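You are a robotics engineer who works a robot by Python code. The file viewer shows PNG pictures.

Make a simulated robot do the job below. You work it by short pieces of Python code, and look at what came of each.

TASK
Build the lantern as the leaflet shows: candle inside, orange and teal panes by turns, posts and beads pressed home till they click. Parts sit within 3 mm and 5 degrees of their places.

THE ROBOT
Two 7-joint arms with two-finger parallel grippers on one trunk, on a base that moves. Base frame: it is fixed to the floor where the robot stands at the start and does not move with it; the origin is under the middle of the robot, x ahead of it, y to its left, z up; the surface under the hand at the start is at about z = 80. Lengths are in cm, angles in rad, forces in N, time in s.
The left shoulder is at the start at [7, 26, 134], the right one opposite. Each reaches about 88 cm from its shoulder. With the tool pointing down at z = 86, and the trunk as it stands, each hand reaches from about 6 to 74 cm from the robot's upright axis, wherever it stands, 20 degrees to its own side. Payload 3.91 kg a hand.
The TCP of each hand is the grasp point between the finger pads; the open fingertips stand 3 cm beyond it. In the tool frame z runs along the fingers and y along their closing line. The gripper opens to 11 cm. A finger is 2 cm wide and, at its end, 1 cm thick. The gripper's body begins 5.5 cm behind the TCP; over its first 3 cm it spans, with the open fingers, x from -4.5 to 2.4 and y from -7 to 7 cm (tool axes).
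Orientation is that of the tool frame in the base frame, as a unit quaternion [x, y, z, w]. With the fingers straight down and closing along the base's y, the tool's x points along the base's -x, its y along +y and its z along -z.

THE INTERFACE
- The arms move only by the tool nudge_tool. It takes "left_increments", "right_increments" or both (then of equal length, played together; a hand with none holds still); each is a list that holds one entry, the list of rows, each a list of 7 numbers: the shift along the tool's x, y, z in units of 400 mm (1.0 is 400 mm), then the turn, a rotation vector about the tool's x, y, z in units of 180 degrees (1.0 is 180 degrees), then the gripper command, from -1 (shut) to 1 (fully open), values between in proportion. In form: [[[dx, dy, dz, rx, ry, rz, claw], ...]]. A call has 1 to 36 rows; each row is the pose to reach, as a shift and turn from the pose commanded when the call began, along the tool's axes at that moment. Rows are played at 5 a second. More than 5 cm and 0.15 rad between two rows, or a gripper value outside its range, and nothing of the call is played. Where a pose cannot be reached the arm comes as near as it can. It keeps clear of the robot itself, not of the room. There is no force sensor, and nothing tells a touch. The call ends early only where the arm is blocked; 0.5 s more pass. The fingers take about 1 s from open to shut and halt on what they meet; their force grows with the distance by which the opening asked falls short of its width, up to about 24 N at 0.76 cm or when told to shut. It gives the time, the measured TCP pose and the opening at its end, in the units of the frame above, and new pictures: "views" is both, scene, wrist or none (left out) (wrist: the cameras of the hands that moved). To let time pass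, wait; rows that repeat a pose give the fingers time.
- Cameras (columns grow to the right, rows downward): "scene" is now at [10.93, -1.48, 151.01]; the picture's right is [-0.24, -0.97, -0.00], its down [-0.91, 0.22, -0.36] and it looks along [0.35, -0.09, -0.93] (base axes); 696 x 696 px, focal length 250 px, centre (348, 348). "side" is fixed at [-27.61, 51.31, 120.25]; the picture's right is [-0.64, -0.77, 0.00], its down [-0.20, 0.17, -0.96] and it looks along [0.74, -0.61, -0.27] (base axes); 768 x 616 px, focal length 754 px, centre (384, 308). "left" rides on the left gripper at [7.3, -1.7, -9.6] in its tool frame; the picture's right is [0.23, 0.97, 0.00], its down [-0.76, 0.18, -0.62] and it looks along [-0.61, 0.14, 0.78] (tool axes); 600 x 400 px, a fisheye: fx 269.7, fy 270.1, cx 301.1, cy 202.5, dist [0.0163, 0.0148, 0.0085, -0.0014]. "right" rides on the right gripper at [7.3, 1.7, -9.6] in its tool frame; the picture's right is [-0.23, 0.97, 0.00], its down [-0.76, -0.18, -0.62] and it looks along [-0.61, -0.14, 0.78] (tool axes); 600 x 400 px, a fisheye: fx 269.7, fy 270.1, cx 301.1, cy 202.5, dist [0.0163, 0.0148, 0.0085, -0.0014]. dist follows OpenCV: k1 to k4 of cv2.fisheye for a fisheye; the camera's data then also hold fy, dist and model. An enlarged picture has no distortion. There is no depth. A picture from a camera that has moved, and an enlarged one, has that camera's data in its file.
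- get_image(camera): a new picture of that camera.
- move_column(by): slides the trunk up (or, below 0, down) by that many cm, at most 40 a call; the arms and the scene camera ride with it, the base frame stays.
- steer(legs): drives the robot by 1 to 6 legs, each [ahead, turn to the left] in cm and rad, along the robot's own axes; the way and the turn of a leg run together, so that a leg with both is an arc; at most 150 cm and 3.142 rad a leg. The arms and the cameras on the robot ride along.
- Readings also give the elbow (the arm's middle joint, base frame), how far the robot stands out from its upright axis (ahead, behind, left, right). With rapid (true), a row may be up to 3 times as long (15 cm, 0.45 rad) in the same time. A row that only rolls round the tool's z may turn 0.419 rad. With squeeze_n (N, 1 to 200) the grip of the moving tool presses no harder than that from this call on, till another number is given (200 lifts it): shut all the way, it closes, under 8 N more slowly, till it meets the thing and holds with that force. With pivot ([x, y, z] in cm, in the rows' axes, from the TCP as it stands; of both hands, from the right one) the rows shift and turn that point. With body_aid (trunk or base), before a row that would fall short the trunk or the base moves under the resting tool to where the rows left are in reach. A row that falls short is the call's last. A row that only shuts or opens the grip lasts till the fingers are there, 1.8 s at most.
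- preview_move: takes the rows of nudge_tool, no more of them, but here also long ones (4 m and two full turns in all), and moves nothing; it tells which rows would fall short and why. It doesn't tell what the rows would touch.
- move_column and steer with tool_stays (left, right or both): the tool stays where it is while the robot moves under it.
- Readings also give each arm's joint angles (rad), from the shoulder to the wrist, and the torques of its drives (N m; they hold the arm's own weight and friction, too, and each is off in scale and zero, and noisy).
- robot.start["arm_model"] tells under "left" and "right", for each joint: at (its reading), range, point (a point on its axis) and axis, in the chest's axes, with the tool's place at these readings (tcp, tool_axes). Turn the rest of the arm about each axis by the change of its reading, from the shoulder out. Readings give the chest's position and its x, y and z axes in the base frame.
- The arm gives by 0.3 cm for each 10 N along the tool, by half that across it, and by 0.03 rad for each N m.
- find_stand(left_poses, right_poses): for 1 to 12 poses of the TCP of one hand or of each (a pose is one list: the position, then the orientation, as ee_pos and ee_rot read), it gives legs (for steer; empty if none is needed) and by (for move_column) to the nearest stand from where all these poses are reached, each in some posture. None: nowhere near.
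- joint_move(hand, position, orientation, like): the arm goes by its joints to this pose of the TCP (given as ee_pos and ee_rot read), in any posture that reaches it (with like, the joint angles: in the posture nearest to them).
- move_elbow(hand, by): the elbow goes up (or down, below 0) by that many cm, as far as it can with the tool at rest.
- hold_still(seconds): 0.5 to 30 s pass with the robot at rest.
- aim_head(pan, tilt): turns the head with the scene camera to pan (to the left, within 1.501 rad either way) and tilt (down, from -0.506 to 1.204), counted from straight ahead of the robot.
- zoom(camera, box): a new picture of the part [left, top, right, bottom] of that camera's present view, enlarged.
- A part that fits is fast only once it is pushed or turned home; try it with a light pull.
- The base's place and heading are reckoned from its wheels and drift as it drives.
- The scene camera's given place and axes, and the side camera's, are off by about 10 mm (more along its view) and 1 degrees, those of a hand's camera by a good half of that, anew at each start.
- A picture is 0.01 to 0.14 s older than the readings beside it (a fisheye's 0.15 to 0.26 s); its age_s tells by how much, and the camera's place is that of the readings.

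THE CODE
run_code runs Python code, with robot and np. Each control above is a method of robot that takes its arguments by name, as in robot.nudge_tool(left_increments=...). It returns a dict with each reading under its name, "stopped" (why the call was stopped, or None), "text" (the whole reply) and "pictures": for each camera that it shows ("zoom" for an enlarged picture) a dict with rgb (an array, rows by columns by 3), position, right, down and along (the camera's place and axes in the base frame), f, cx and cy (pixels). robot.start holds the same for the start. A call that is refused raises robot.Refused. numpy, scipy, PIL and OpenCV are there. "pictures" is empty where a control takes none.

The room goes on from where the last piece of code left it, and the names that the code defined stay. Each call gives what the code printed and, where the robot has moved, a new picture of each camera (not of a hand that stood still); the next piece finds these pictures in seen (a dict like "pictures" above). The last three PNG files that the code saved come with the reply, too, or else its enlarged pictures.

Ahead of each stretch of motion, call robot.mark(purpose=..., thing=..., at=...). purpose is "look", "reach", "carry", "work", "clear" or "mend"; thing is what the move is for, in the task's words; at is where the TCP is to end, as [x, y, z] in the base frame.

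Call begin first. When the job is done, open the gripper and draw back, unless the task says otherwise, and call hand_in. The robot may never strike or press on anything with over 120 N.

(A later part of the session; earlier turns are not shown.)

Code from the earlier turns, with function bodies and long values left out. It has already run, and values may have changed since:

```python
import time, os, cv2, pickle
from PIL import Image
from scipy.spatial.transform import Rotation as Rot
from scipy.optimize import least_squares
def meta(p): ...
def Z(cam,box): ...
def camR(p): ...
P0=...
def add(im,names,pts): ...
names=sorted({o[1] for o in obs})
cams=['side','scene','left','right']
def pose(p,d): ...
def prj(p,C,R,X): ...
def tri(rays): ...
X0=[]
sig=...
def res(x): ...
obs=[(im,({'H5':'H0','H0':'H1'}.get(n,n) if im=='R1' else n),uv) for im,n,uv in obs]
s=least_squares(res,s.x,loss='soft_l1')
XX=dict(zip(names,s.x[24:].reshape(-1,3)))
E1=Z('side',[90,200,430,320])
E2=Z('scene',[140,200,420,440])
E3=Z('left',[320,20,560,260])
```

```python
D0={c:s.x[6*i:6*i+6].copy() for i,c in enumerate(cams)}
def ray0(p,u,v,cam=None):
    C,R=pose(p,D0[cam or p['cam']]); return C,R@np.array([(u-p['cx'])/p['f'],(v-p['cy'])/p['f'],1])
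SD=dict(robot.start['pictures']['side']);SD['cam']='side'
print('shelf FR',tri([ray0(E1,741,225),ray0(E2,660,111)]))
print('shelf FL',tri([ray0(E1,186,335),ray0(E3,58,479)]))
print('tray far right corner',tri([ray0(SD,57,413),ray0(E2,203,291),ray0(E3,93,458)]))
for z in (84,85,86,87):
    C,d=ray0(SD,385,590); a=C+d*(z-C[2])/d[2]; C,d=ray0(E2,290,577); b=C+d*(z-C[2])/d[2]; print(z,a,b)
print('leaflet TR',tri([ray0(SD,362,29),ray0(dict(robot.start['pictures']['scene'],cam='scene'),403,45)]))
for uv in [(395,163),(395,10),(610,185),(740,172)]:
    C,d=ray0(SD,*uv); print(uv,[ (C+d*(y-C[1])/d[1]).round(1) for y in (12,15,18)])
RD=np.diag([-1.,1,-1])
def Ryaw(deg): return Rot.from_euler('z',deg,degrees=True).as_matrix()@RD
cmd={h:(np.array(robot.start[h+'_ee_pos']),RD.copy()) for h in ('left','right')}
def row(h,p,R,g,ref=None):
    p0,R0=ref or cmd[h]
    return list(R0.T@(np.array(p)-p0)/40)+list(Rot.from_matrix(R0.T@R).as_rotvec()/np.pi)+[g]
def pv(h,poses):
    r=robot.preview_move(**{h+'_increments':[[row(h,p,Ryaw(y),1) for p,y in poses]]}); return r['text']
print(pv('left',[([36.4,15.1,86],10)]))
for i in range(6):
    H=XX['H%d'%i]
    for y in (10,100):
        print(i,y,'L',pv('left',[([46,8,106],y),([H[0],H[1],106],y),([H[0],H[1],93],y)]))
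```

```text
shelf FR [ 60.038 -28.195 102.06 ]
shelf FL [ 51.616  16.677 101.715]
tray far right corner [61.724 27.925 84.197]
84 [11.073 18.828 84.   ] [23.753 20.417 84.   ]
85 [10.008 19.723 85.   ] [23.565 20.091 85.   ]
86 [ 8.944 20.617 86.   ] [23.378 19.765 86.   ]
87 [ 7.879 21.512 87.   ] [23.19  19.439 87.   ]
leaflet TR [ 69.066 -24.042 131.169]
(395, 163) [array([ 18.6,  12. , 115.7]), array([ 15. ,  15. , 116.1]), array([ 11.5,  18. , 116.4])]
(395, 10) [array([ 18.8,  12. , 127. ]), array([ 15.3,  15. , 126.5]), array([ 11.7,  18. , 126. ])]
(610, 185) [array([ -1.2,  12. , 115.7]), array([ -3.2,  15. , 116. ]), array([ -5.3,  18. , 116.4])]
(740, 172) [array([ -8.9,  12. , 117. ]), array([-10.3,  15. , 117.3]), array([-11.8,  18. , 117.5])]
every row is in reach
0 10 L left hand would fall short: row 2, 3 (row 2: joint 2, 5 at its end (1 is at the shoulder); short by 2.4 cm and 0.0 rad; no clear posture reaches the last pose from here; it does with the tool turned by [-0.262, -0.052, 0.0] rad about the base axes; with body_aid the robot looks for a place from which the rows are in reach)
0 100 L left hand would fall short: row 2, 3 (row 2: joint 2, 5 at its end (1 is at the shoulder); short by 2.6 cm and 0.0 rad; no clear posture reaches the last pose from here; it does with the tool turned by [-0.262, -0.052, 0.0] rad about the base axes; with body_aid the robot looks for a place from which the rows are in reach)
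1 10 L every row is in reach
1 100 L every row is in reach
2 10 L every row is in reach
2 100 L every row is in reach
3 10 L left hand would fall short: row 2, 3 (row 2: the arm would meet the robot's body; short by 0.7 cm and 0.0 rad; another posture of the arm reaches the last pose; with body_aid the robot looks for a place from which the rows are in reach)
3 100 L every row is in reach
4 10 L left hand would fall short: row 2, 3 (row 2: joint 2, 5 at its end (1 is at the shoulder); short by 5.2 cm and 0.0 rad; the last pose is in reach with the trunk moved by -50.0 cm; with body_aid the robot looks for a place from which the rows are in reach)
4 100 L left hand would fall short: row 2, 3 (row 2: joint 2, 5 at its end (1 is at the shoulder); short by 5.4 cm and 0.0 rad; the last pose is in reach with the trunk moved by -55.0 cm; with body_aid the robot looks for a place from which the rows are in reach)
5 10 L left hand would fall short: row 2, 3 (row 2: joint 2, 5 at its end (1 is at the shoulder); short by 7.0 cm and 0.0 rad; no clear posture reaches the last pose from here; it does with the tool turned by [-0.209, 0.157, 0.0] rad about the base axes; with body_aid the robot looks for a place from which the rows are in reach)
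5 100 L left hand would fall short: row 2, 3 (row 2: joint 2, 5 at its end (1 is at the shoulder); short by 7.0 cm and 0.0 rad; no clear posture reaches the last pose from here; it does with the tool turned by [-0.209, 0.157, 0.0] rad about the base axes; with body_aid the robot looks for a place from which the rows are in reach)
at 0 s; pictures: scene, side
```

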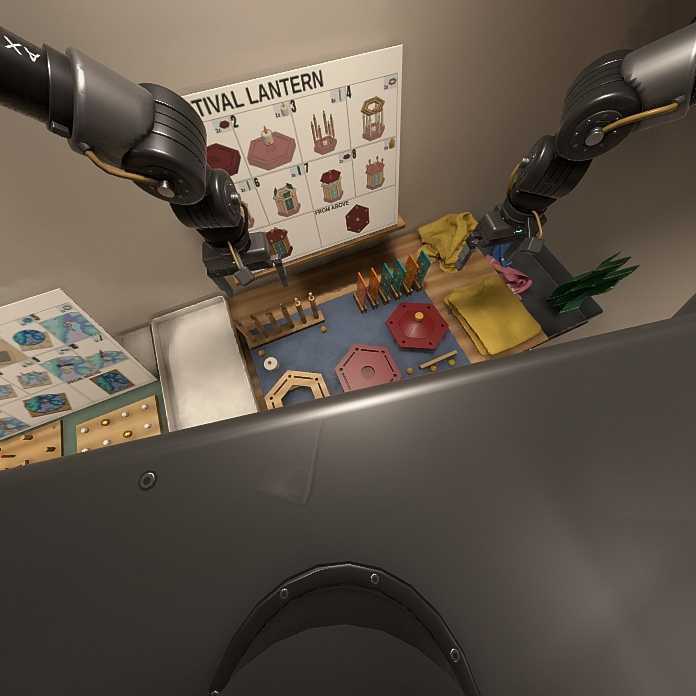

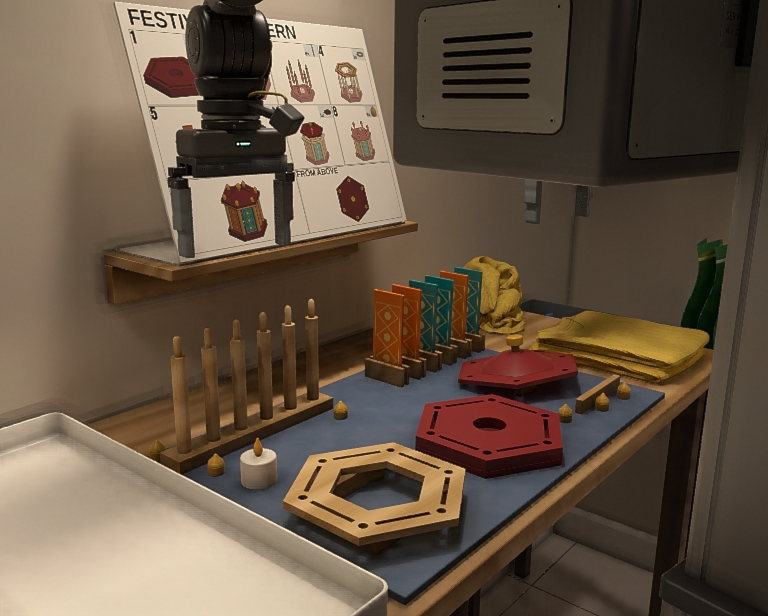

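```python
def short(t): return t.replace('with body_aid the robot looks for a place from which the rows are in reach','').replace('(1 is at the shoulder)','')
for y in (10,60,100):
    print('candle',y,short(pv('left',[([36.4,15.1,95],y),([36.4,15.1,85.5],y),([36.4,15.1,92],y),([27.8,-11.1,92],y),([27.8,-11.1,86],y)])))
for i,pp in ((4,'P6'),(5,'P5'),(0,'P4')):
    H=XX['H%d'%i];Pp=XX[pp]
    for y in (10,50,100):
        print(i,y,'R',short(pv('right',[([40,-5,104],10.7),([Pp[0],Pp[1],93.3],10.7),([Pp[0],Pp[1],98],10.7),([H[0],H[1],100],y),([H[0],H[1],93],y)])))
for i,pp in ((3,'P3'),(2,'P2'),(1,'P1')):
    H=XX['H%d'%i];Pp=XX[pp]
    for y in (10,50,100):
        print(i,y,'L',short(pv('left',[([40,10,104],10.7),([Pp[0],Pp[1],93.3],10.7),([Pp[0],Pp[1],98],10.7),([H[0],H[1],99],y),([H[0],H[1],93],y)])))
bc=np.array([27.82,-11.09])
for k,ys in ((100.7,[10.7]),(280.7,[10.7]),(160.7,[70.7]),(340.7,[70.7]),(40.7,[-49.3,130.7]),(220.7,[-49.3,130.7])):
    q=bc+6.58*np.array([np.cos(np.radians(k)),np.sin(np.radians(k))])
    for y in ys: print('slot',k,y,short(pv('right',[([52,-22,97],10.7),([50,-22,103],10.7),([40,-18,111],(y+10.7)/2),([q[0],q[1],111],y),([q[0],q[1],99],y)])))
```

```text
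candle 10 every row is in reach
candle 60 every row is in reach
candle 100 every row is in reach
4 10 R right hand would fall short: row 1, 2, 3, 4, 5 (row 1: joint 1, 2, 7 at its end ; short by 21.1 cm and 0.105 rad; another posture of the arm reaches the last pose; )
4 50 R right hand would fall short: row 1, 2, 3, 4, 5 (row 1: joint 1, 2, 7 at its end ; short by 21.1 cm and 0.105 rad; another posture of the arm reaches the last pose; )
4 100 R right hand would fall short: row 1, 2, 3, 4, 5 (row 1: joint 1, 2, 7 at its end ; short by 21.1 cm and 0.105 rad; another posture of the arm reaches the last pose; )
5 10 R right hand would fall short: row 1, 2, 3, 4, 5 (row 1: joint 1, 2, 7 at its end ; short by 21.1 cm and 0.105 rad; another posture of the arm reaches the last pose; )
5 50 R right hand would fall short: row 1, 2, 3, 4, 5 (row 1: joint 1, 2, 7 at its end ; short by 21.1 cm and 0.105 rad; another posture of the arm reaches the last pose; )
5 100 R right hand would fall short: row 1, 2, 3, 4, 5 (row 1: joint 1, 2, 7 at its end ; short by 21.1 cm and 0.105 rad; another posture of the arm reaches the last pose; )
0 10 R right hand would fall short: row 1, 2, 3, 4, 5 (row 1: joint 1, 2, 7 at its end ; short by 21.1 cm and 0.105 rad; another posture of the arm reaches the last pose; )
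0 50 R right hand would fall short: row 1, 2, 3, 4, 5 (row 1: joint 1, 2, 7 at its end ; short by 21.1 cm and 0.105 rad; another posture of the arm reaches the last pose; )
0 100 R right hand would fall short: row 1, 2, 3, 4, 5 (row 1: joint 1, 2, 7 at its end ; short by 21.1 cm and 0.105 rad; another posture of the arm reaches the last pose; )
3 10 L every row is in reach
3 50 L every row is in reach
3 100 L every row is in reach
2 10 L every row is in reach
2 50 L every row is in reach
2 100 L every row is in reach
1 10 L every row is in reach
1 50 L every row is in reach
1 100 L every row is in reach
slot 100.7 10.7 right hand would fall short: row 1, 2, 3, 4, 5 (row 1: joint 1, 2 at its end ; short by 11.6 cm and 0.087 rad; another posture of the arm reaches the last pose; )
slot 280.7 10.7 right hand would fall short: row 1, 2, 3, 4, 5 (row 1: joint 1, 2 at its end ; short by 11.6 cm and 0.087 rad; another posture of the arm reaches the last pose; )
slot 160.7 70.7 right hand would fall short: row 1, 2, 3, 4, 5 (row 1: joint 1, 2 at its end ; short by 11.6 cm and 0.087 rad; the last pose is in reach with the trunk moved by 5.0 cm; )
slot 340.7 70.7 right hand would fall short: row 1, 2, 3, 4, 5 (row 1: joint 1, 2 at its end ; short by 11.6 cm and 0.087 rad; another posture of the arm reaches the last pose; )
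slot 40.7 -49.3 right hand would fall short: row 1, 2, 3, 4, 5 (row 1: joint 1, 2 at its end ; short by 11.6 cm and 0.087 rad; another posture of the arm reaches the last pose; )
slot 40.7 130.7 right hand would fall short: row 1, 2, 3, 4, 5 (row 1: joint 1, 2 at its end ; short by 11.6 cm and 0.087 rad; another posture of the arm reaches the last pose; )
slot 220.7 -49.3 right hand would fall short: row 1, 2, 3, 4, 5 (row 1: joint 1, 2 at its end ; short by 11.6 cm and 0.087 rad; the last pose is in reach with the trunk moved by 5.0 cm; )
slot 220.7 130.7 right hand would fall short: row 1, 2, 3, 4, 5 (row 1: joint 1, 2 at its end ; short by 11.6 cm and 0.087 rad; the last pose is in reach with the trunk moved by 5.0 cm; )
at 0 s; pictures: scene, side
```

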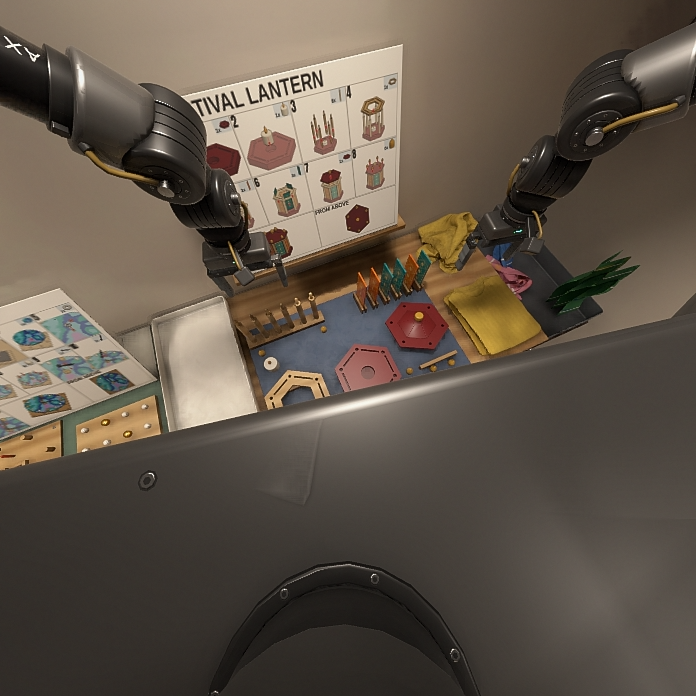

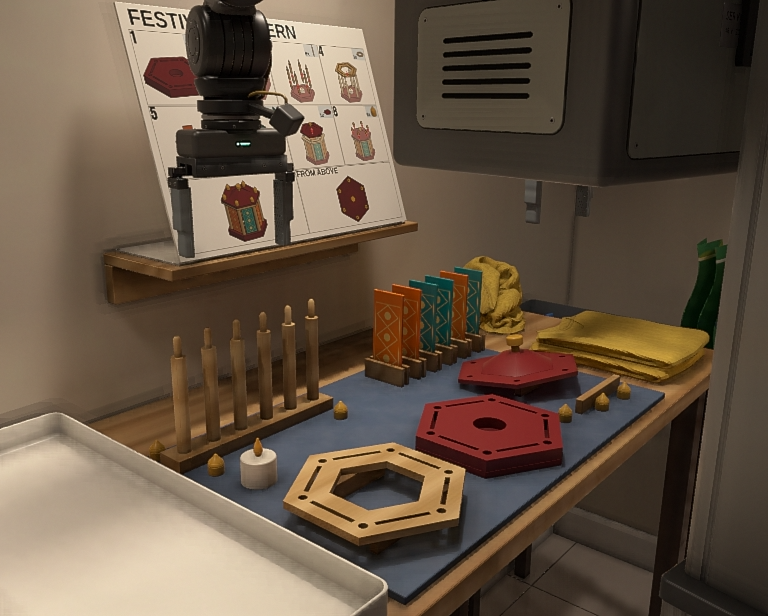

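```python
AM=robot.start['arm_model']
def fk(h,q,chest=np.array([0,0,133.92])):
    m=AM[h];R=np.eye(3);t=np.zeros(3);pts=[];axs=[]
    for i in range(7):
        a=np.array(m['axis'][i]);a=a/np.linalg.norm(a);p=np.array(m['point'][i])
        pts.append(R@p+t+chest);axs.append(R@a)
        Ri=Rot.from_rotvec(a*(q[i]-m['at'][i])).as_matrix()
        t=t+R@(p-Ri@p);R=R@Ri
    return R@np.array(m['tcp'])+t+chest,R@np.array(m['tool_axes']).T,np.array(pts),np.array(axs)
def ik(h,p,R,q0,w=0.02,marg=0.02):
    lo,hi=np.array(AM[h]['range']).T
    def f(q):
        a,b,_,_=fk(h,q);return np.r_[a-p,30*Rot.from_matrix(R.T@b).as_rotvec(),w*(q-q0)]
    r=least_squares(f,np.clip(q0,lo+marg+1e-4,hi-marg-1e-4),bounds=(lo+marg,hi-marg),max_nfev=60);return r.x,np.linalg.norm(r.fun[:6])
qL=np.array(robot.start['left_joint angles']);qR=np.array(robot.start['right_joint angles'])
print(fk('left',qL)[0],fk('right',qR)[0])
rng=np.random.default_rng(0)
lo,hi=np.array(AM['right']['range']).T
for tgt in ([40,-8,103],[38,-25,106]):
  sols=[]
  for k in range(60):
    q,e=ik('right',np.array(tgt),Ryaw(10.7),rng.uniform(lo,hi),w=0.002)
    if e<0.05:
        path=np.array([fk('right',qR+(q-qR)*t)[0] for t in np.linspace(0,1,21)])
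        a=path[0];b=path[-1];u=(b-a)/np.linalg.norm(b-a);tt=np.clip((path-a)@u,0,np.linalg.norm(b-a));dev=np.linalg.norm(path-a-np.outer(tt,u),axis=1).max()
        sols.append((dev,q,fk('right',q)[2][3],path.min(0),path.max(0)))
  sols.sort(key=lambda x:x[0])
  print(tgt)
  for x in sols[::2][:12]: print(round(x[0],1),*[np.round(y,2) for y in x[1:]])
for i in (0,5,4):
    H=XX['H%d'%i]
    for z in (94,98,101):
        print('left',i,z,[np.round(v,2) for v in ik('left',np.array([H[0],H[1],z]),Ryaw(30),qL,w=.002,marg=0.0)])
```

```text
[ 47.537  11.153 106.569] [ 43.41  -41.367 105.704]
[40, -8, 103]
12.7 [ 1.9   0.06 -2.2   2.1  -0.89  0.   -2.97] [ 43.46 -25.91 144.44] [ 34.51 -51.48  96.07] [ 43.41  -3.01 107.  ]
13.2 [ 1.83  0.11 -2.11  2.1  -1.   -0.01 -2.98] [ 43.99 -27.36 142.27] [ 34.12 -51.82  95.7 ] [ 43.41  -4.41 107.06]
[38, -25, 106]
left 0 94 [array([ 1.23, -0.4 , -1.7 ,  1.39, -1.47, -0.31, -2.4 ]), np.float64(2.07)]
left 0 98 [array([ 1.35, -0.4 , -1.69,  1.48, -1.47, -0.2 , -2.31]), np.float64(2.25)]
left 0 101 [array([ 1.44, -0.4 , -1.67,  1.54, -1.47, -0.12, -2.25]), np.float64(2.33)]
left 5 94 [array([ 1.16, -0.4 , -1.72,  1.58, -1.47, -0.37, -2.22]), np.float64(4.66)]
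left 5 98 [array([ 1.29, -0.4 , -1.69,  1.67, -1.47, -0.26, -2.13]), np.float64(5.11)]
left 5 101 [array([ 1.38, -0.4 , -1.66,  1.73, -1.47, -0.18, -2.07]), np.float64(5.34)]
left 4 94 [array([ 1.2 , -0.4 , -1.83,  1.83, -1.47, -0.35, -1.94]), np.float64(3.24)]
left 4 98 [array([ 1.32, -0.4 , -1.77,  1.93, -1.47, -0.25, -1.86]), np.float64(3.81)]
left 4 101 [array([ 1.4 , -0.4 , -1.71,  1.99, -1.47, -0.17, -1.81]), np.float64(4.09)]
at 0 s; pictures: none, as the robot has not moved
```

```python
def Rz(deg): return Rot.from_euler('z',deg,degrees=True).as_matrix()
def pvt(th,poses,back=0):
    T=Rz(th)
    r=robot.preview_move(left_increments=[[row('left',T@np.array(p)+[back,0,0],Ryaw(y+th),1) for p,y in poses]]); 
    t=short(r['text']); return 'ok' if t.startswith('every') else t[28:150]
for th in (20,26,32):
    print('==== turn',th)
    print('candle',pvt(th,[([36.4,15.1,95],10),([36.4,15.1,85.5],10),([36.4,15.1,92],10),([27.8,-11.1,92],10),([27.8,-11.1,86],10)]))
    for i,pp in ((5,'P6'),(4,'P5'),(0,'P4'),(3,'P1')):
        H=XX['H%d'%i];Pp=XX[pp]
        print(i,pvt(th,[([40,5,104],10.7),([Pp[0],Pp[1],93.3],10.7),([Pp[0],Pp[1],98],10.7),([H[0],H[1],100],10.7),([H[0],H[1],93],10.7),([H[0],H[1],103],10.7)]))
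    print('ring',pvt(th,[([22.8,15.2,95],10.7),([22.8,15.2,86],10.7),([22.8,15.2,102],10.7),([26.6,-4.9,102],10.7)]))
    for k,y in ((280.7,10.7),(160.7,70.7),(340.7,70.7),(40.7,130.7),(220.7,130.7),(40.7,-49.3),(220.7,-49.3)):
        q=bc+6.58*np.array([np.cos(np.radians(k)),np.sin(np.radians(k))])
        print('slot',k,y,pvt(th,[([48,-20,103],10.7),([54.6,-34.3,96],10.7),([54.6,-34.3,100],10.7),([40,-22,111],(y+10.7)/2),([q[0],q[1],111],y),([q[0],q[1],99],y)]))
    print('roof',pvt(th,[([40,-29,95],10.7),([40,-29,89],10.7),([40,-29,105],10.7),([27.8,-11,105],10.7)]))
    for b in ('B4','B5','B6'):
        B=XX[b];print(b,pvt(th,[([30,-15,103],10.7),([B[0],B[1],92],10.7),([B[0],B[1],85],10.7)]))
SC=dict(robot.start['pictures']['scene'],cam='scene')
RW=Z('right',[0,90,140,230])
Z('scene',[500,200,660,360]);Z('side',[560,200,768,616])
```

```text
==== turn 20
candle ok
5 ok
4 ok
0 ok
3 ok
ring row 1, 2, 3, 4 (row 1: joint 3, 4 at its end ; short by 14.2 cm and 0.227 rad; another posture of the arm reaches the last
slot 280.7 10.7 row 2, 3, 4 (row 2: joint 2, 7 at its end ; short by 8.6 cm and 0.0 rad; another posture of the arm reaches the last pose;
slot 160.7 70.7 row 2, 3, 4 (row 2: joint 2, 7 at its end ; short by 8.6 cm and 0.0 rad; another posture of the arm reaches the last pose;
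slot 340.7 70.7 row 2, 3, 4 (row 2: joint 2, 7 at its end ; short by 8.6 cm and 0.0 rad; another posture of the arm reaches the last pose;
slot 40.7 130.7 row 2, 3, 4 (row 2: joint 2, 7 at its end ; short by 8.6 cm and 0.0 rad; another posture of the arm reaches the last pose;
slot 220.7 130.7 row 2, 3, 4 (row 2: joint 2, 7 at its end ; short by 8.6 cm and 0.0 rad; another posture of the arm reaches the last pose;
slot 40.7 -49.3 row 2, 3, 4 (row 2: joint 2, 7 at its end ; short by 8.6 cm and 0.0 rad; another posture of the arm reaches the last pose;
slot 220.7 -49.3 row 2, 3, 4 (row 2: joint 2, 7 at its end ; short by 8.6 cm and 0.0 rad; another posture of the arm reaches the last pose;
roof row 2 (row 2: joint 2, 5, 7 at its end ; short by 5.0 cm and 0.0 rad; another posture of the arm reaches the last pose; )
B4 ok
B5 row 2, 3 (row 2: joint 2, 5 at its end ; short by 5.8 cm and 0.0 rad; no clear posture reaches the last pose from here; it
B6 row 2, 3 (row 2: joint 2, 5 at its end ; short by 11.2 cm and 0.0 rad; no clear posture reaches the last pose from here; i
==== turn 26
candle row 1 (row 1: joint 3, 4 at its end ; short by 2.2 cm and 0.035 rad; another posture of the arm reaches the last pose; )
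5 ok
4 ok
0 ok
3 row 4, 5 (row 4: joint 3, 4 at its end ; short by 25.6 cm and 0.0 rad; another posture of the arm reaches the last pose; )
ring row 1, 2, 3, 4 (row 1: joint 3, 4 at its end ; short by 17.6 cm and 0.297 rad; another posture of the arm reaches the last
slot 280.7 10.7 row 2, 3 (row 2: joint 2, 3 at its end ; short by 3.8 cm and 0.0 rad; another posture of the arm reaches the last pose; )
slot 160.7 70.7 row 2, 3 (row 2: joint 2, 3 at its end ; short by 3.8 cm and 0.0 rad; another posture of the arm reaches the last pose; )
slot 340.7 70.7 row 2, 3 (row 2: joint 2, 3 at its end ; short by 3.8 cm and 0.0 rad; another posture of the arm reaches the last pose; )
slot 40.7 130.7 row 2, 3, 4 (row 2: joint 2, 3 at its end ; short by 3.8 cm and 0.0 rad; another posture of the arm reaches the last pose;
slot 220.7 130.7 row 2, 3, 4 (row 2: joint 2, 3 at its end ; short by 3.8 cm and 0.0 rad; another posture of the arm reaches the last pose;
slot 40.7 -49.3 row 2, 3 (row 2: joint 2, 3 at its end ; short by 3.8 cm and 0.0 rad; another posture of the arm reaches the last pose; )
slot 220.7 -49.3 row 2, 3 (row 2: joint 2, 3 at its end ; short by 3.8 cm and 0.0 rad; another posture of the arm reaches the last pose; )
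roof ok
B4 ok
B5 row 2, 3 (row 2: joint 2, 5 at its end ; short by 0.7 cm and 0.0 rad; the last pose is in reach with the trunk moved by -3
B6 row 2, 3 (row 2: joint 2, 5 at its end ; short by 6.1 cm and 0.0 rad; no clear posture reaches the last pose from here; it
==== turn 32
candle row 1 (row 1: joint 3, 4 at its end ; short by 9.3 cm and 0.192 rad; another posture of the arm reaches the last pose; )
5 row 1 (row 1: joint 3, 4 at its end ; short by 2.2 cm and 0.07 rad; another posture of the arm reaches the last pose; )
4 row 1 (row 1: joint 3, 4 at its end ; short by 2.2 cm and 0.07 rad; another posture of the arm reaches the last pose; )
0 row 1 (row 1: joint 3, 4 at its end ; short by 2.2 cm and 0.07 rad; another posture of the arm reaches the last pose; )
3 row 1, 2, 4, 5, 6 (row 1: joint 3, 4 at its end ; short by 2.2 cm and 0.07 rad; the last pose is in reach with the trunk m
ring row 1, 2, 3, 4 (row 1: joint 3, 4 at its end ; short by 20.8 cm and 0.384 rad; the last pose is in reach with the trunk mo
slot 280.7 10.7 ok
slot 160.7 70.7 row 5 (row 5: the arm would meet the robot's body; short by 1.6 cm and 0.035 rad; another posture of the arm reaches the l
slot 340.7 70.7 ok
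slot 40.7 130.7 ok
slot 220.7 130.7 ok
slot 40.7 -49.3 ok
slot 220.7 -49.3 ok
roof ok
B4 ok
B5 ok
B6 row 2, 3 (row 2: joint 2, 5 at its end ; short by 1.8 cm and 0.0 rad; no clear posture reaches the last pose from here; it
at 0 s; pictures: scene, side, 125_zoom.png, 126_zoom.png, 127_zoom.png
```

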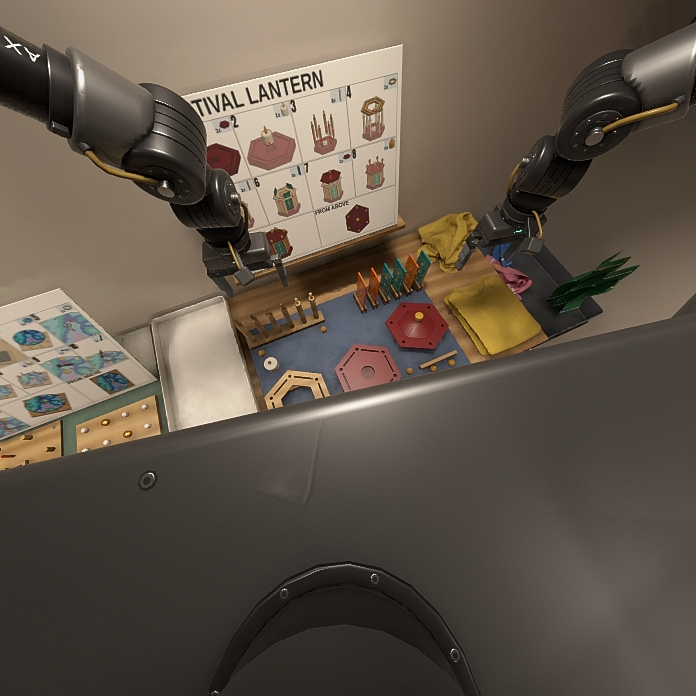

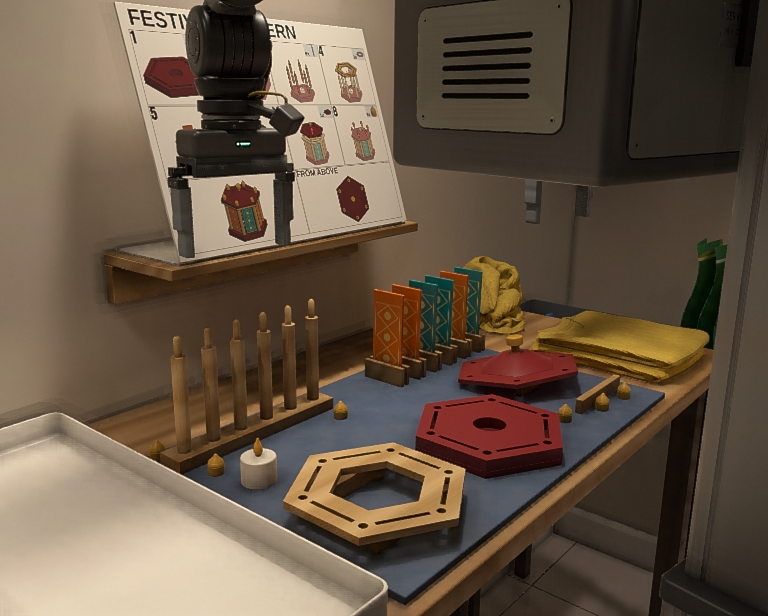

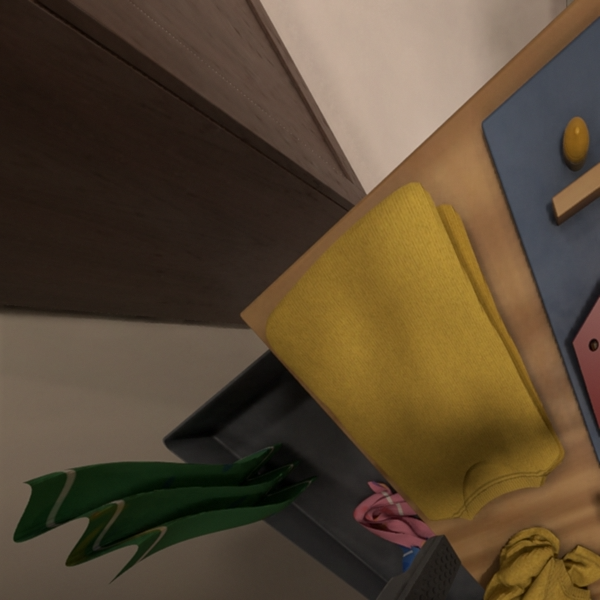

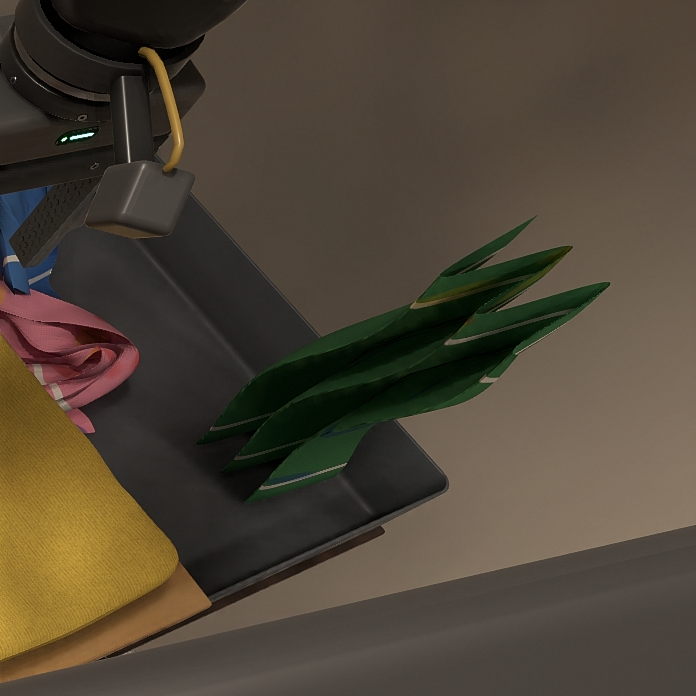

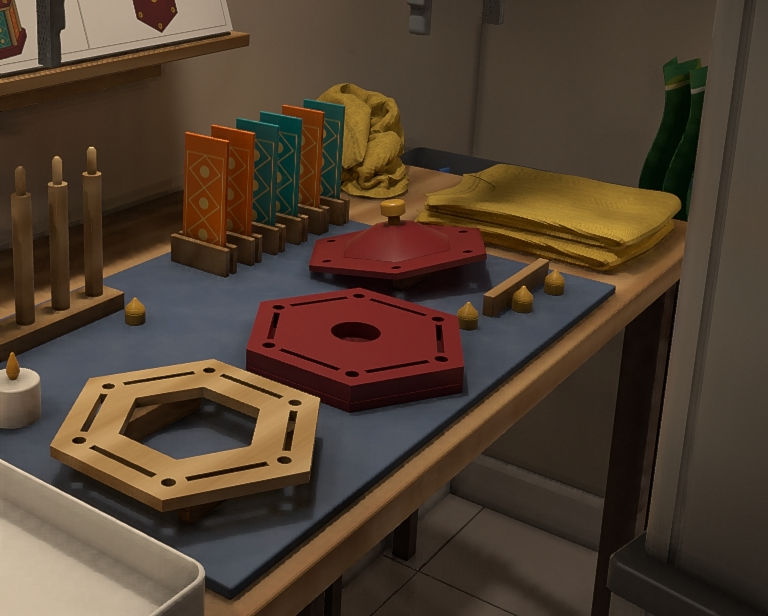

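```python
def rod(a,t):
    K=np.array([[0,-a[2],a[1]],[a[2],0,-a[0]],[-a[1],a[0],0]]);return np.eye(3)+np.sin(t)*K+(1-np.cos(t))*K@K
AMn={h:dict(ax=np.array(AM[h]['axis'])/np.linalg.norm(AM[h]['axis'],axis=1)[:,None],pt=np.array(AM[h]['point']),at=np.array(AM[h]['at']),tcp=np.array(AM[h]['tcp']),TA=np.array(AM[h]['tool_axes']).T,rng=np.array(AM[h]['range'])) for h in ('left','right')}
def fk(h,q,chest=np.array([0,0,133.92])):
    m=AMn[h];R=np.eye(3);t=np.zeros(3);pts=np.zeros((7,3));axs=np.zeros((7,3))
    for i in range(7):
        a=m['ax'][i];p=m['pt'][i];pts[i]=R@p+t+chest;axs[i]=R@a
        Ri=rod(a,q[i]-m['at'][i]);t=t+R@(p-Ri@p);R=R@Ri
    return R@m['tcp']+t+chest,R@m['TA'],pts,axs
def jac(h,q,chest=np.array([0,0,133.92])):
    p,R,pts,axs=fk(h,q,chest);return p,R,np.r_[np.cross(axs,p-pts).T,30*axs.T],pts
def err(p,R,pt,Rt): return np.r_[pt-p,30*cv2.Rodrigues(Rt@R.T)[0].ravel()]
def ikf(h,pt,Rt,q,chest,n=40):
    q=q.copy()
    for k in range(n):
        p,R,J,_=jac(h,q,chest);e=err(p,R,pt,Rt)
        if np.linalg.norm(e)<1e-3:break
        d=J.T@np.linalg.solve(J@J.T+.5*np.eye(6),e);q+=d*min(1,.4/np.abs(d).max())
    return q,np.linalg.norm(e)
def loop(h,pt,Rt,q0,chest,n=130,st=.08):
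    q,e=ikf(h,pt,Rt,q0,chest);out=[];prev=None
    if e>.05: return []
    for sg in (1,-1):
        qq=q.copy();prev=None;o=[]
        for k in range(n):
            p,R,J,pts=jac(h,qq,chest);nv=np.linalg.svd(J)[2][-1]
            if prev is None: nv=nv*sg*np.sign(nv[0]+1e-9)
            elif nv@prev<0: nv=-nv
            prev=nv;o.append((qq.copy(),pts[3].copy()));qq,_=ikf(h,pt,Rt,qq+st*nv,chest,3)
        out=o[::-1] if sg==1 else out+o[1:]
    return out
def wrap(q): return (q+np.pi)%(2*np.pi)-np.pi
def feas(h,pt,yaw,dz=0,q0=None,Rt=None):
    ch=np.array([0,0,133.92+dz]);r=AMn[h]['rng'];res=[];cur=[]
    for q,el in loop(h,np.array(pt,float),Ryaw(yaw) if Rt is None else Rt,qL if q0 is None else q0,ch,n=45):
        w=wrap(q);ok=np.all((w[:6]>r[:6,0])&(w[:6]<r[:6,1]))
        if ok: cur.append((w,el))
        elif cur: res.append(cur);cur=[]
    if cur: res.append(cur)
    return res
def show(h,name,pt,yaw,dz=0):
    fs=feas(h,pt,yaw,dz)
    print(h[0],name,pt,yaw,'dz',dz,'' if fs else 'NONE')
    for c in fs:
        for w,el in (c[0],c[len(c)//2],c[-1]): print('      ',np.round(w,2),np.round(el))
t0=time.time()
for nm,pt in (('P6',[48.5,0,93.3]),('P4',[47.1,7.8,98]),('H0',[32.8,-16.9,94]),('H5',[25.4,-18.3,94]),('H4',[20.3,-12.4,94]),('N1',[50.9,-14.7,96]),('N6',[54.6,-34.3,96]),('slot',[26.6,-4.6,111]),('roof',[40,-29,89]),('B6',[25.7,-35.6,85])):
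    show('right',nm,pt,10.7)
for nm,pt in (('ringL',[22.8,15.2,86]),('ringL',[22.8,15.2,102]),('ringR',[25.2,2.8,86]),('ringR',[25.2,2.8,102]),('B1',[47.8,21.4,85])):
    show('left',nm,pt,10.7)
print(time.time()-t0)
```

```text
r P6 [48.5, 0, 93.3] 10.7 dz 0 
       [ 1.77 -0.28 -2.55  1.53 -0.54  0.23 -3.06] [ 43. -14. 139.]
       [ 1.56 -0.09 -2.11  1.46 -1.03  0.04  2.95] [ 44. -20. 132.]
       [ 1.29 -0.01 -1.63  1.35 -1.45 -0.26  2.74] [ 43. -22. 123.]
r P4 [47.1, 7.8, 98] 10.7 dz 0 
       [ 1.82 -0.39 -2.38  1.43 -0.69  0.34 -3.02] [ 41. -10. 140.]
       [ 1.63 -0.27 -2.05  1.35 -1.09  0.16  3.03] [ 43. -13. 135.]
       [ 1.42 -0.22 -1.7   1.25 -1.44 -0.11  2.85] [ 43. -15. 128.]
r H0 [32.8, -16.9, 94] 10.7 dz 0 
       [ 1.74  0.11 -2.53  2.3  -0.69 -0.42 -3.  ] [ 45. -29. 138.]
       [ 1.56  0.3  -2.21  2.29 -1.07 -0.42 -3.  ] [ 44. -35. 132.]
       [ 1.33  0.4  -1.86  2.29 -1.43 -0.42 -3.01] [ 42. -38. 124.]
r H5 [25.4, -18.3, 94] 10.7 dz 0 
       [ 1.62  0.04 -2.53  2.5  -0.82 -0.67 -2.74] [ 45. -26. 133.]
       [ 1.56  0.12 -2.41  2.5  -1.   -0.65 -2.71] [ 45. -28. 131.]
       [ 1.48  0.19 -2.28  2.51 -1.17 -0.63 -2.68] [ 44. -31. 129.]
r H4 [20.3, -12.4, 94] 10.7 dz 0 NONE
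r N1 [50.9, -14.7, 96] 10.7 dz 0 
       [ 1.84  0.08 -2.56  1.73 -0.58  0.14  2.96] [ 44. -27. 141.]
       [ 1.61  0.29 -2.08  1.67 -1.07 -0.01  2.76] [ 44. -34. 134.]
       [ 1.35  0.35 -1.61  1.6  -1.46 -0.21  2.62] [ 43. -36. 126.]
r N6 [54.6, -34.3, 96] 10.7 dz 0 
       [ 1.35 -0.38  1.59  1.45  1.45 -0.19 -2.82] [ 42. -15. 126.]
       [ 1.6  -0.32  2.07  1.53  1.08  0.05 -2.97] [ 44. -17. 134.]
       [ 1.8  -0.16  2.52  1.6   0.66  0.2   3.11] [ 44. -22. 140.]
       [ 1.81  0.52 -2.56  1.59 -0.7   0.19  2.44] [ 40. -43. 139.]
       [ 1.57  0.68 -2.02  1.53 -1.13  0.02  2.23] [ 38. -48. 133.]
       [ 1.3   0.72 -1.5   1.45 -1.44 -0.19  2.1 ] [ 36. -49. 126.]
r slot [26.6, -4.6, 111] 10.7 dz 0 
       [ 2.53 -0.39 -2.34  2.47 -0.2  -0.02 -2.47] [ 28.  -9. 161.]
       [ 2.15 -0.15 -1.96  2.48 -0.84  0.02 -2.38] [ 39. -18. 153.]
       [ 1.73 -0.07 -1.53  2.51 -1.46  0.11 -2.31] [ 44. -20. 140.]
r roof [40, -29, 89] 10.7 dz 0 
       [ 1.62 -0.39  2.49  2.01  0.71 -0.3   3.06] [ 43. -14. 133.]
       [ 1.64 -0.36  2.54  2.01  0.66 -0.29  3.05] [ 43. -14. 134.]
       [ 1.64 -0.36  2.54  2.01  0.66 -0.29  3.05] [ 43. -14. 134.]
       [ 1.64  0.55 -2.54  2.01 -0.67 -0.29  2.68] [ 40. -44. 134.]
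       [ 1.35  0.75 -1.98  1.99 -1.1  -0.37  2.57] [ 36. -50. 126.]
       [ 1.02  0.79 -1.46  1.96 -1.44 -0.46  2.5 ] [ 32. -51. 119.]
r B6 [25.7, -35.6, 85] 10.7 dz 0 
       [ 1.03 -0.36  1.93  2.2   1.44 -0.74  2.64] [ 38. -15. 114.]
       [ 1.25 -0.23  2.28  2.21  1.09 -0.71  2.61] [ 42. -20. 120.]
       [ 1.4  -0.06  2.55  2.22  0.77 -0.69  2.58] [ 44. -25. 125.]
       [ 1.39  0.89 -2.55  2.22 -0.59 -0.68  2.41] [ 31. -54. 127.]
       [ 0.87  1.08 -1.72  2.21 -1.07 -0.71  2.35] [ 22. -58. 120.]
       [ 0.32  1.02 -0.94  2.2  -1.46 -0.74  2.32] [ 16. -57. 114.]
l ringL [22.8, 15.2, 86] 10.7 dz 0 
       [ 1.36 -0.03 -2.53  2.29 -0.88 -0.75 -2.38] [ 43.  23. 124.]
       [ 1.24  0.12 -2.31  2.28 -1.16 -0.75 -2.39] [ 42.  28. 120.]
       [ 1.09  0.23 -2.08  2.28 -1.43 -0.76 -2.4 ] [ 39.  32. 115.]
l ringL [22.8, 15.2, 102] 10.7 dz 0 NONE
l ringR [25.2, 2.8, 86] 10.7 dz 0 
       [ 1.49 -0.38 -2.5   2.04 -0.75 -0.43 -2.26] [ 41.  10. 129.]
       [ 1.29 -0.18 -2.22  2.02 -1.13 -0.5  -2.35] [ 42.  17. 122.]
       [ 1.09 -0.06 -1.97  1.99 -1.45 -0.58 -2.41] [ 40.  21. 116.]
l ringR [25.2, 2.8, 102] 10.7 dz 0 
       [ 2.01 -0.39 -2.23  2.37 -0.68 -0.22 -2.01] [ 39.   9. 147.]
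       [ 1.76 -0.25 -2.    2.38 -1.1  -0.2  -1.99] [ 43.  14. 140.]
       [ 1.53 -0.17 -1.79  2.39 -1.45 -0.18 -1.97] [ 44.  17. 132.]
l B1 [47.8, 21.4, 85] 10.7 dz 0 
       [ 1.56  0.26 -2.54  1.65 -0.6  -0.08  3.12] [ 44.  34. 131.]
       [ 1.29  0.46 -1.96  1.59 -1.06 -0.26  2.87] [ 40.  40. 123.]
       [ 0.96  0.49 -1.33  1.51 -1.46 -0.52  2.68] [ 36.  41. 115.]
1.5065093040466309
at 0 s; pictures: none, as the robot has not moved
```

```python
def width(h,pt,yaw,dz,side):
    n=0
    for c in feas(h,pt,yaw,dz):
        for w,el in c:
            if w[2]<0 and w[1]<1.4:
                q7=w[6]
                if side>0: q7=q7 if q7>-2.0 else q7+2*np.pi; ok=q7<3.0
                elif side<0: q7=q7 if q7<2.0 else q7-2*np.pi; ok=q7>-3.0
                else: ok=True
                n+=ok
    return n
Hs=[XX['H%d'%i] for i in range(6)]
def slot(k): return list(bc+6.58*np.array([np.cos(np.radians(k)),np.sin(np.radians(k))]))
Lp=[('cand',[36.4,15.1,85.5],10.7),('candP',[27.8,-11.1,86],30),('candP2',[27.8,-11.1,91],30),('P1',[44.9,19.5,93.3],10.7),('P3',[46.3,11.7,93.3],10.7),('H1',[35.3,-9.7,94],30),('H1b',[35.3,-9.7,103],30),('H3',[22.8,-5.3,94],30),('H3b',[22.8,-5.3,103],30),('H4',[20.3,-12.4,94],30),('rL',[22.8,15.2,86],10.7),('rL2',[22.8,15.2,100],10.7),('rP',[26.6,-4.9,101],10.7),('B1',[47.8,21.4,85],30)]
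Rp=[('P4',[47.1,7.8,93.3],10.7),('P4u',[47.1,7.8,97],10.7),('P5',[47.8,3.9,93.3],10.7),('P6',[48.5,0,93.3],10.7),('H0',[32.8,-16.9,94],90),('H5',[25.4,-18.3,94],90),('H5b',[25.4,-18.3,103],90),('H4',[20.3,-12.4,94],90),('H4b',[20.3,-12.4,103],90),('N1',[50.9,-14.7,96],10.7),('N1u',[50.9,-14.7,101],10.7),('N6',[54.6,-34.3,96],10.7),('s100',slot(100.7)+[110],190),('s160',slot(160.7)+[110],130),('s220',slot(220.7)+[110],130),('s280',slot(280.7)+[110],190),('roof',[27.8,-11.1,106],70),('B4',[25.8,-22.9,85],70)]
print('        ',*['%6s'%p[0] for p in Lp]);rowsR=[]
for back in (0,4,8,12):
    for dz in (-5,0,7):
        print('%3d %3d '%(back,dz),*['%6d'%width('left',np.array(p)+[back,0,0],y,dz,-1) for n,p,y in Lp])
        rowsR.append('%3d %3d '%(back,dz)+''.join(['%6d'%width('right',np.array(p)+[back,0,0],y,dz,1) for n,p,y in Rp]))
print('        '+''.join(['%6s'%p[0] for p in Rp]));print('\n'.join(rowsR))
```

```text
cand  candP candP2     P1     P3     H1    H1b     H3    H3b     H4     rL    rL2     rP     B1
  0  -5      17      2      0      7     16     11     13      3      6      0     11      0     11     13
  0   0      14      5      2      2     10     10     11      4      3      0     11      0      8      8
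  0   7       3     12      6      0      4     11     10      6      3      0     16     10      8      3
  4  -5      16      6      6      0      7     12     14      8     12      0     13      0     15      7
  4   0       6      8      6      0      4     13     13      8      9      0     14      0     13      5
  4   7       0     17      9      0      1     14     12     10      8      0     15     14     11      3
  8  -5       6      9      8      0      2     14     16     11     15      0     15      0     17      4
  8   0       2     11      9      0      0     14     15     12     13      0     16     16     15      2
  8   7       0     12     12      0      0     17     14     12     11      3      9     15     14      5
 12  -5       2     11     10      0      0     15     16     15     17      3     17     18     18      1
 12   0       0     14     11      0      0     16     15     14     15      3     18     17     17      0
 12   7       0      7     16      0      0     11     16     16     14      6      4     16     17     11
            P4   P4u    P5    P6    H0    H5   H5b    H4   H4b    N1   N1u    N6  s100  s160  s220  s280  roof    B4
  0  -5      7     5     7     8    16     0     0     0     0    18    17    18    22     0     0     0     0    13
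  0   0     11     9    12    13    16     8     0     0     0    20    18    20    22     0     0     0     0    16
  0   7     22    15    19    19    17    13     0    10     0    22    19    25    16     0     0     0    17    24
  4  -5     13    11    13    14    16     5     0     0     0    19    18    18    26     0     0     0    22    15
  4   0     18    14    17    17    17    15     0    14     0    19    19    21    24     0     0     0    20    17
  4   7     39    24    43    27    18    15    14    13    12    22    20    26    20     0     0    17    18    25
  8  -5     18    16    18    19    18    17     5    17     0    19    18    18    26    13     0    20    22    17
  8   0     38    20    24    23    18    15    17    15     0    21    19    22    23    18     0    19    20    19
  8   7      0    10    43    43    19    17    16    15    15    26    22    40    21    20    10    18    18    25
 12  -5      0     0    22    24    18    17    18    18    21    19    18    20    24    25    21    19    20    18
 12   0      0     0     9    43    18    17    17    16    19    22    19    39    23    22    20    18    19    20
 12   7      0     0     0     4    21    18    16    16    17    42    25    16    21    20    18    17    18    26
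at 0 s; pictures: none, as the robot has not moved
```

```python
RW=Z('right',[0,60,130,260]); RW2=Z('right',[50,0,250,130]); SW=Z('scene',[480,0,696,360])
for p in (RW,RW2): print(meta(p))
```

```text
{'position': array([ 36.33, -39.72, 115.18]), 'right': array([ 0.23 ,  0.973, -0.   ]), 'down': array([ 0.762, -0.18 ,  0.622]), 'along': array([ 0.606, -0.143, -0.783]), 'f': 240.3, 'cx': 515.2, 'cy': 515.2, 'age_s': 0.226, 'rgb': (600, 600, 3), 'cam': 'right'}
{'position': array([ 36.33, -39.72, 115.18]), 'right': array([ 0.23 ,  0.973, -0.   ]), 'down': array([ 0.762, -0.18 ,  0.622]), 'along': array([ 0.606, -0.143, -0.783]), 'f': 308.0, 'cx': 660.3, 'cy': 660.3, 'age_s': 0.226, 'rgb': (600, 600, 3), 'cam': 'right'}
at 0 s; pictures: 129_zoom.png, 130_zoom.png, 131_zoom.png
```

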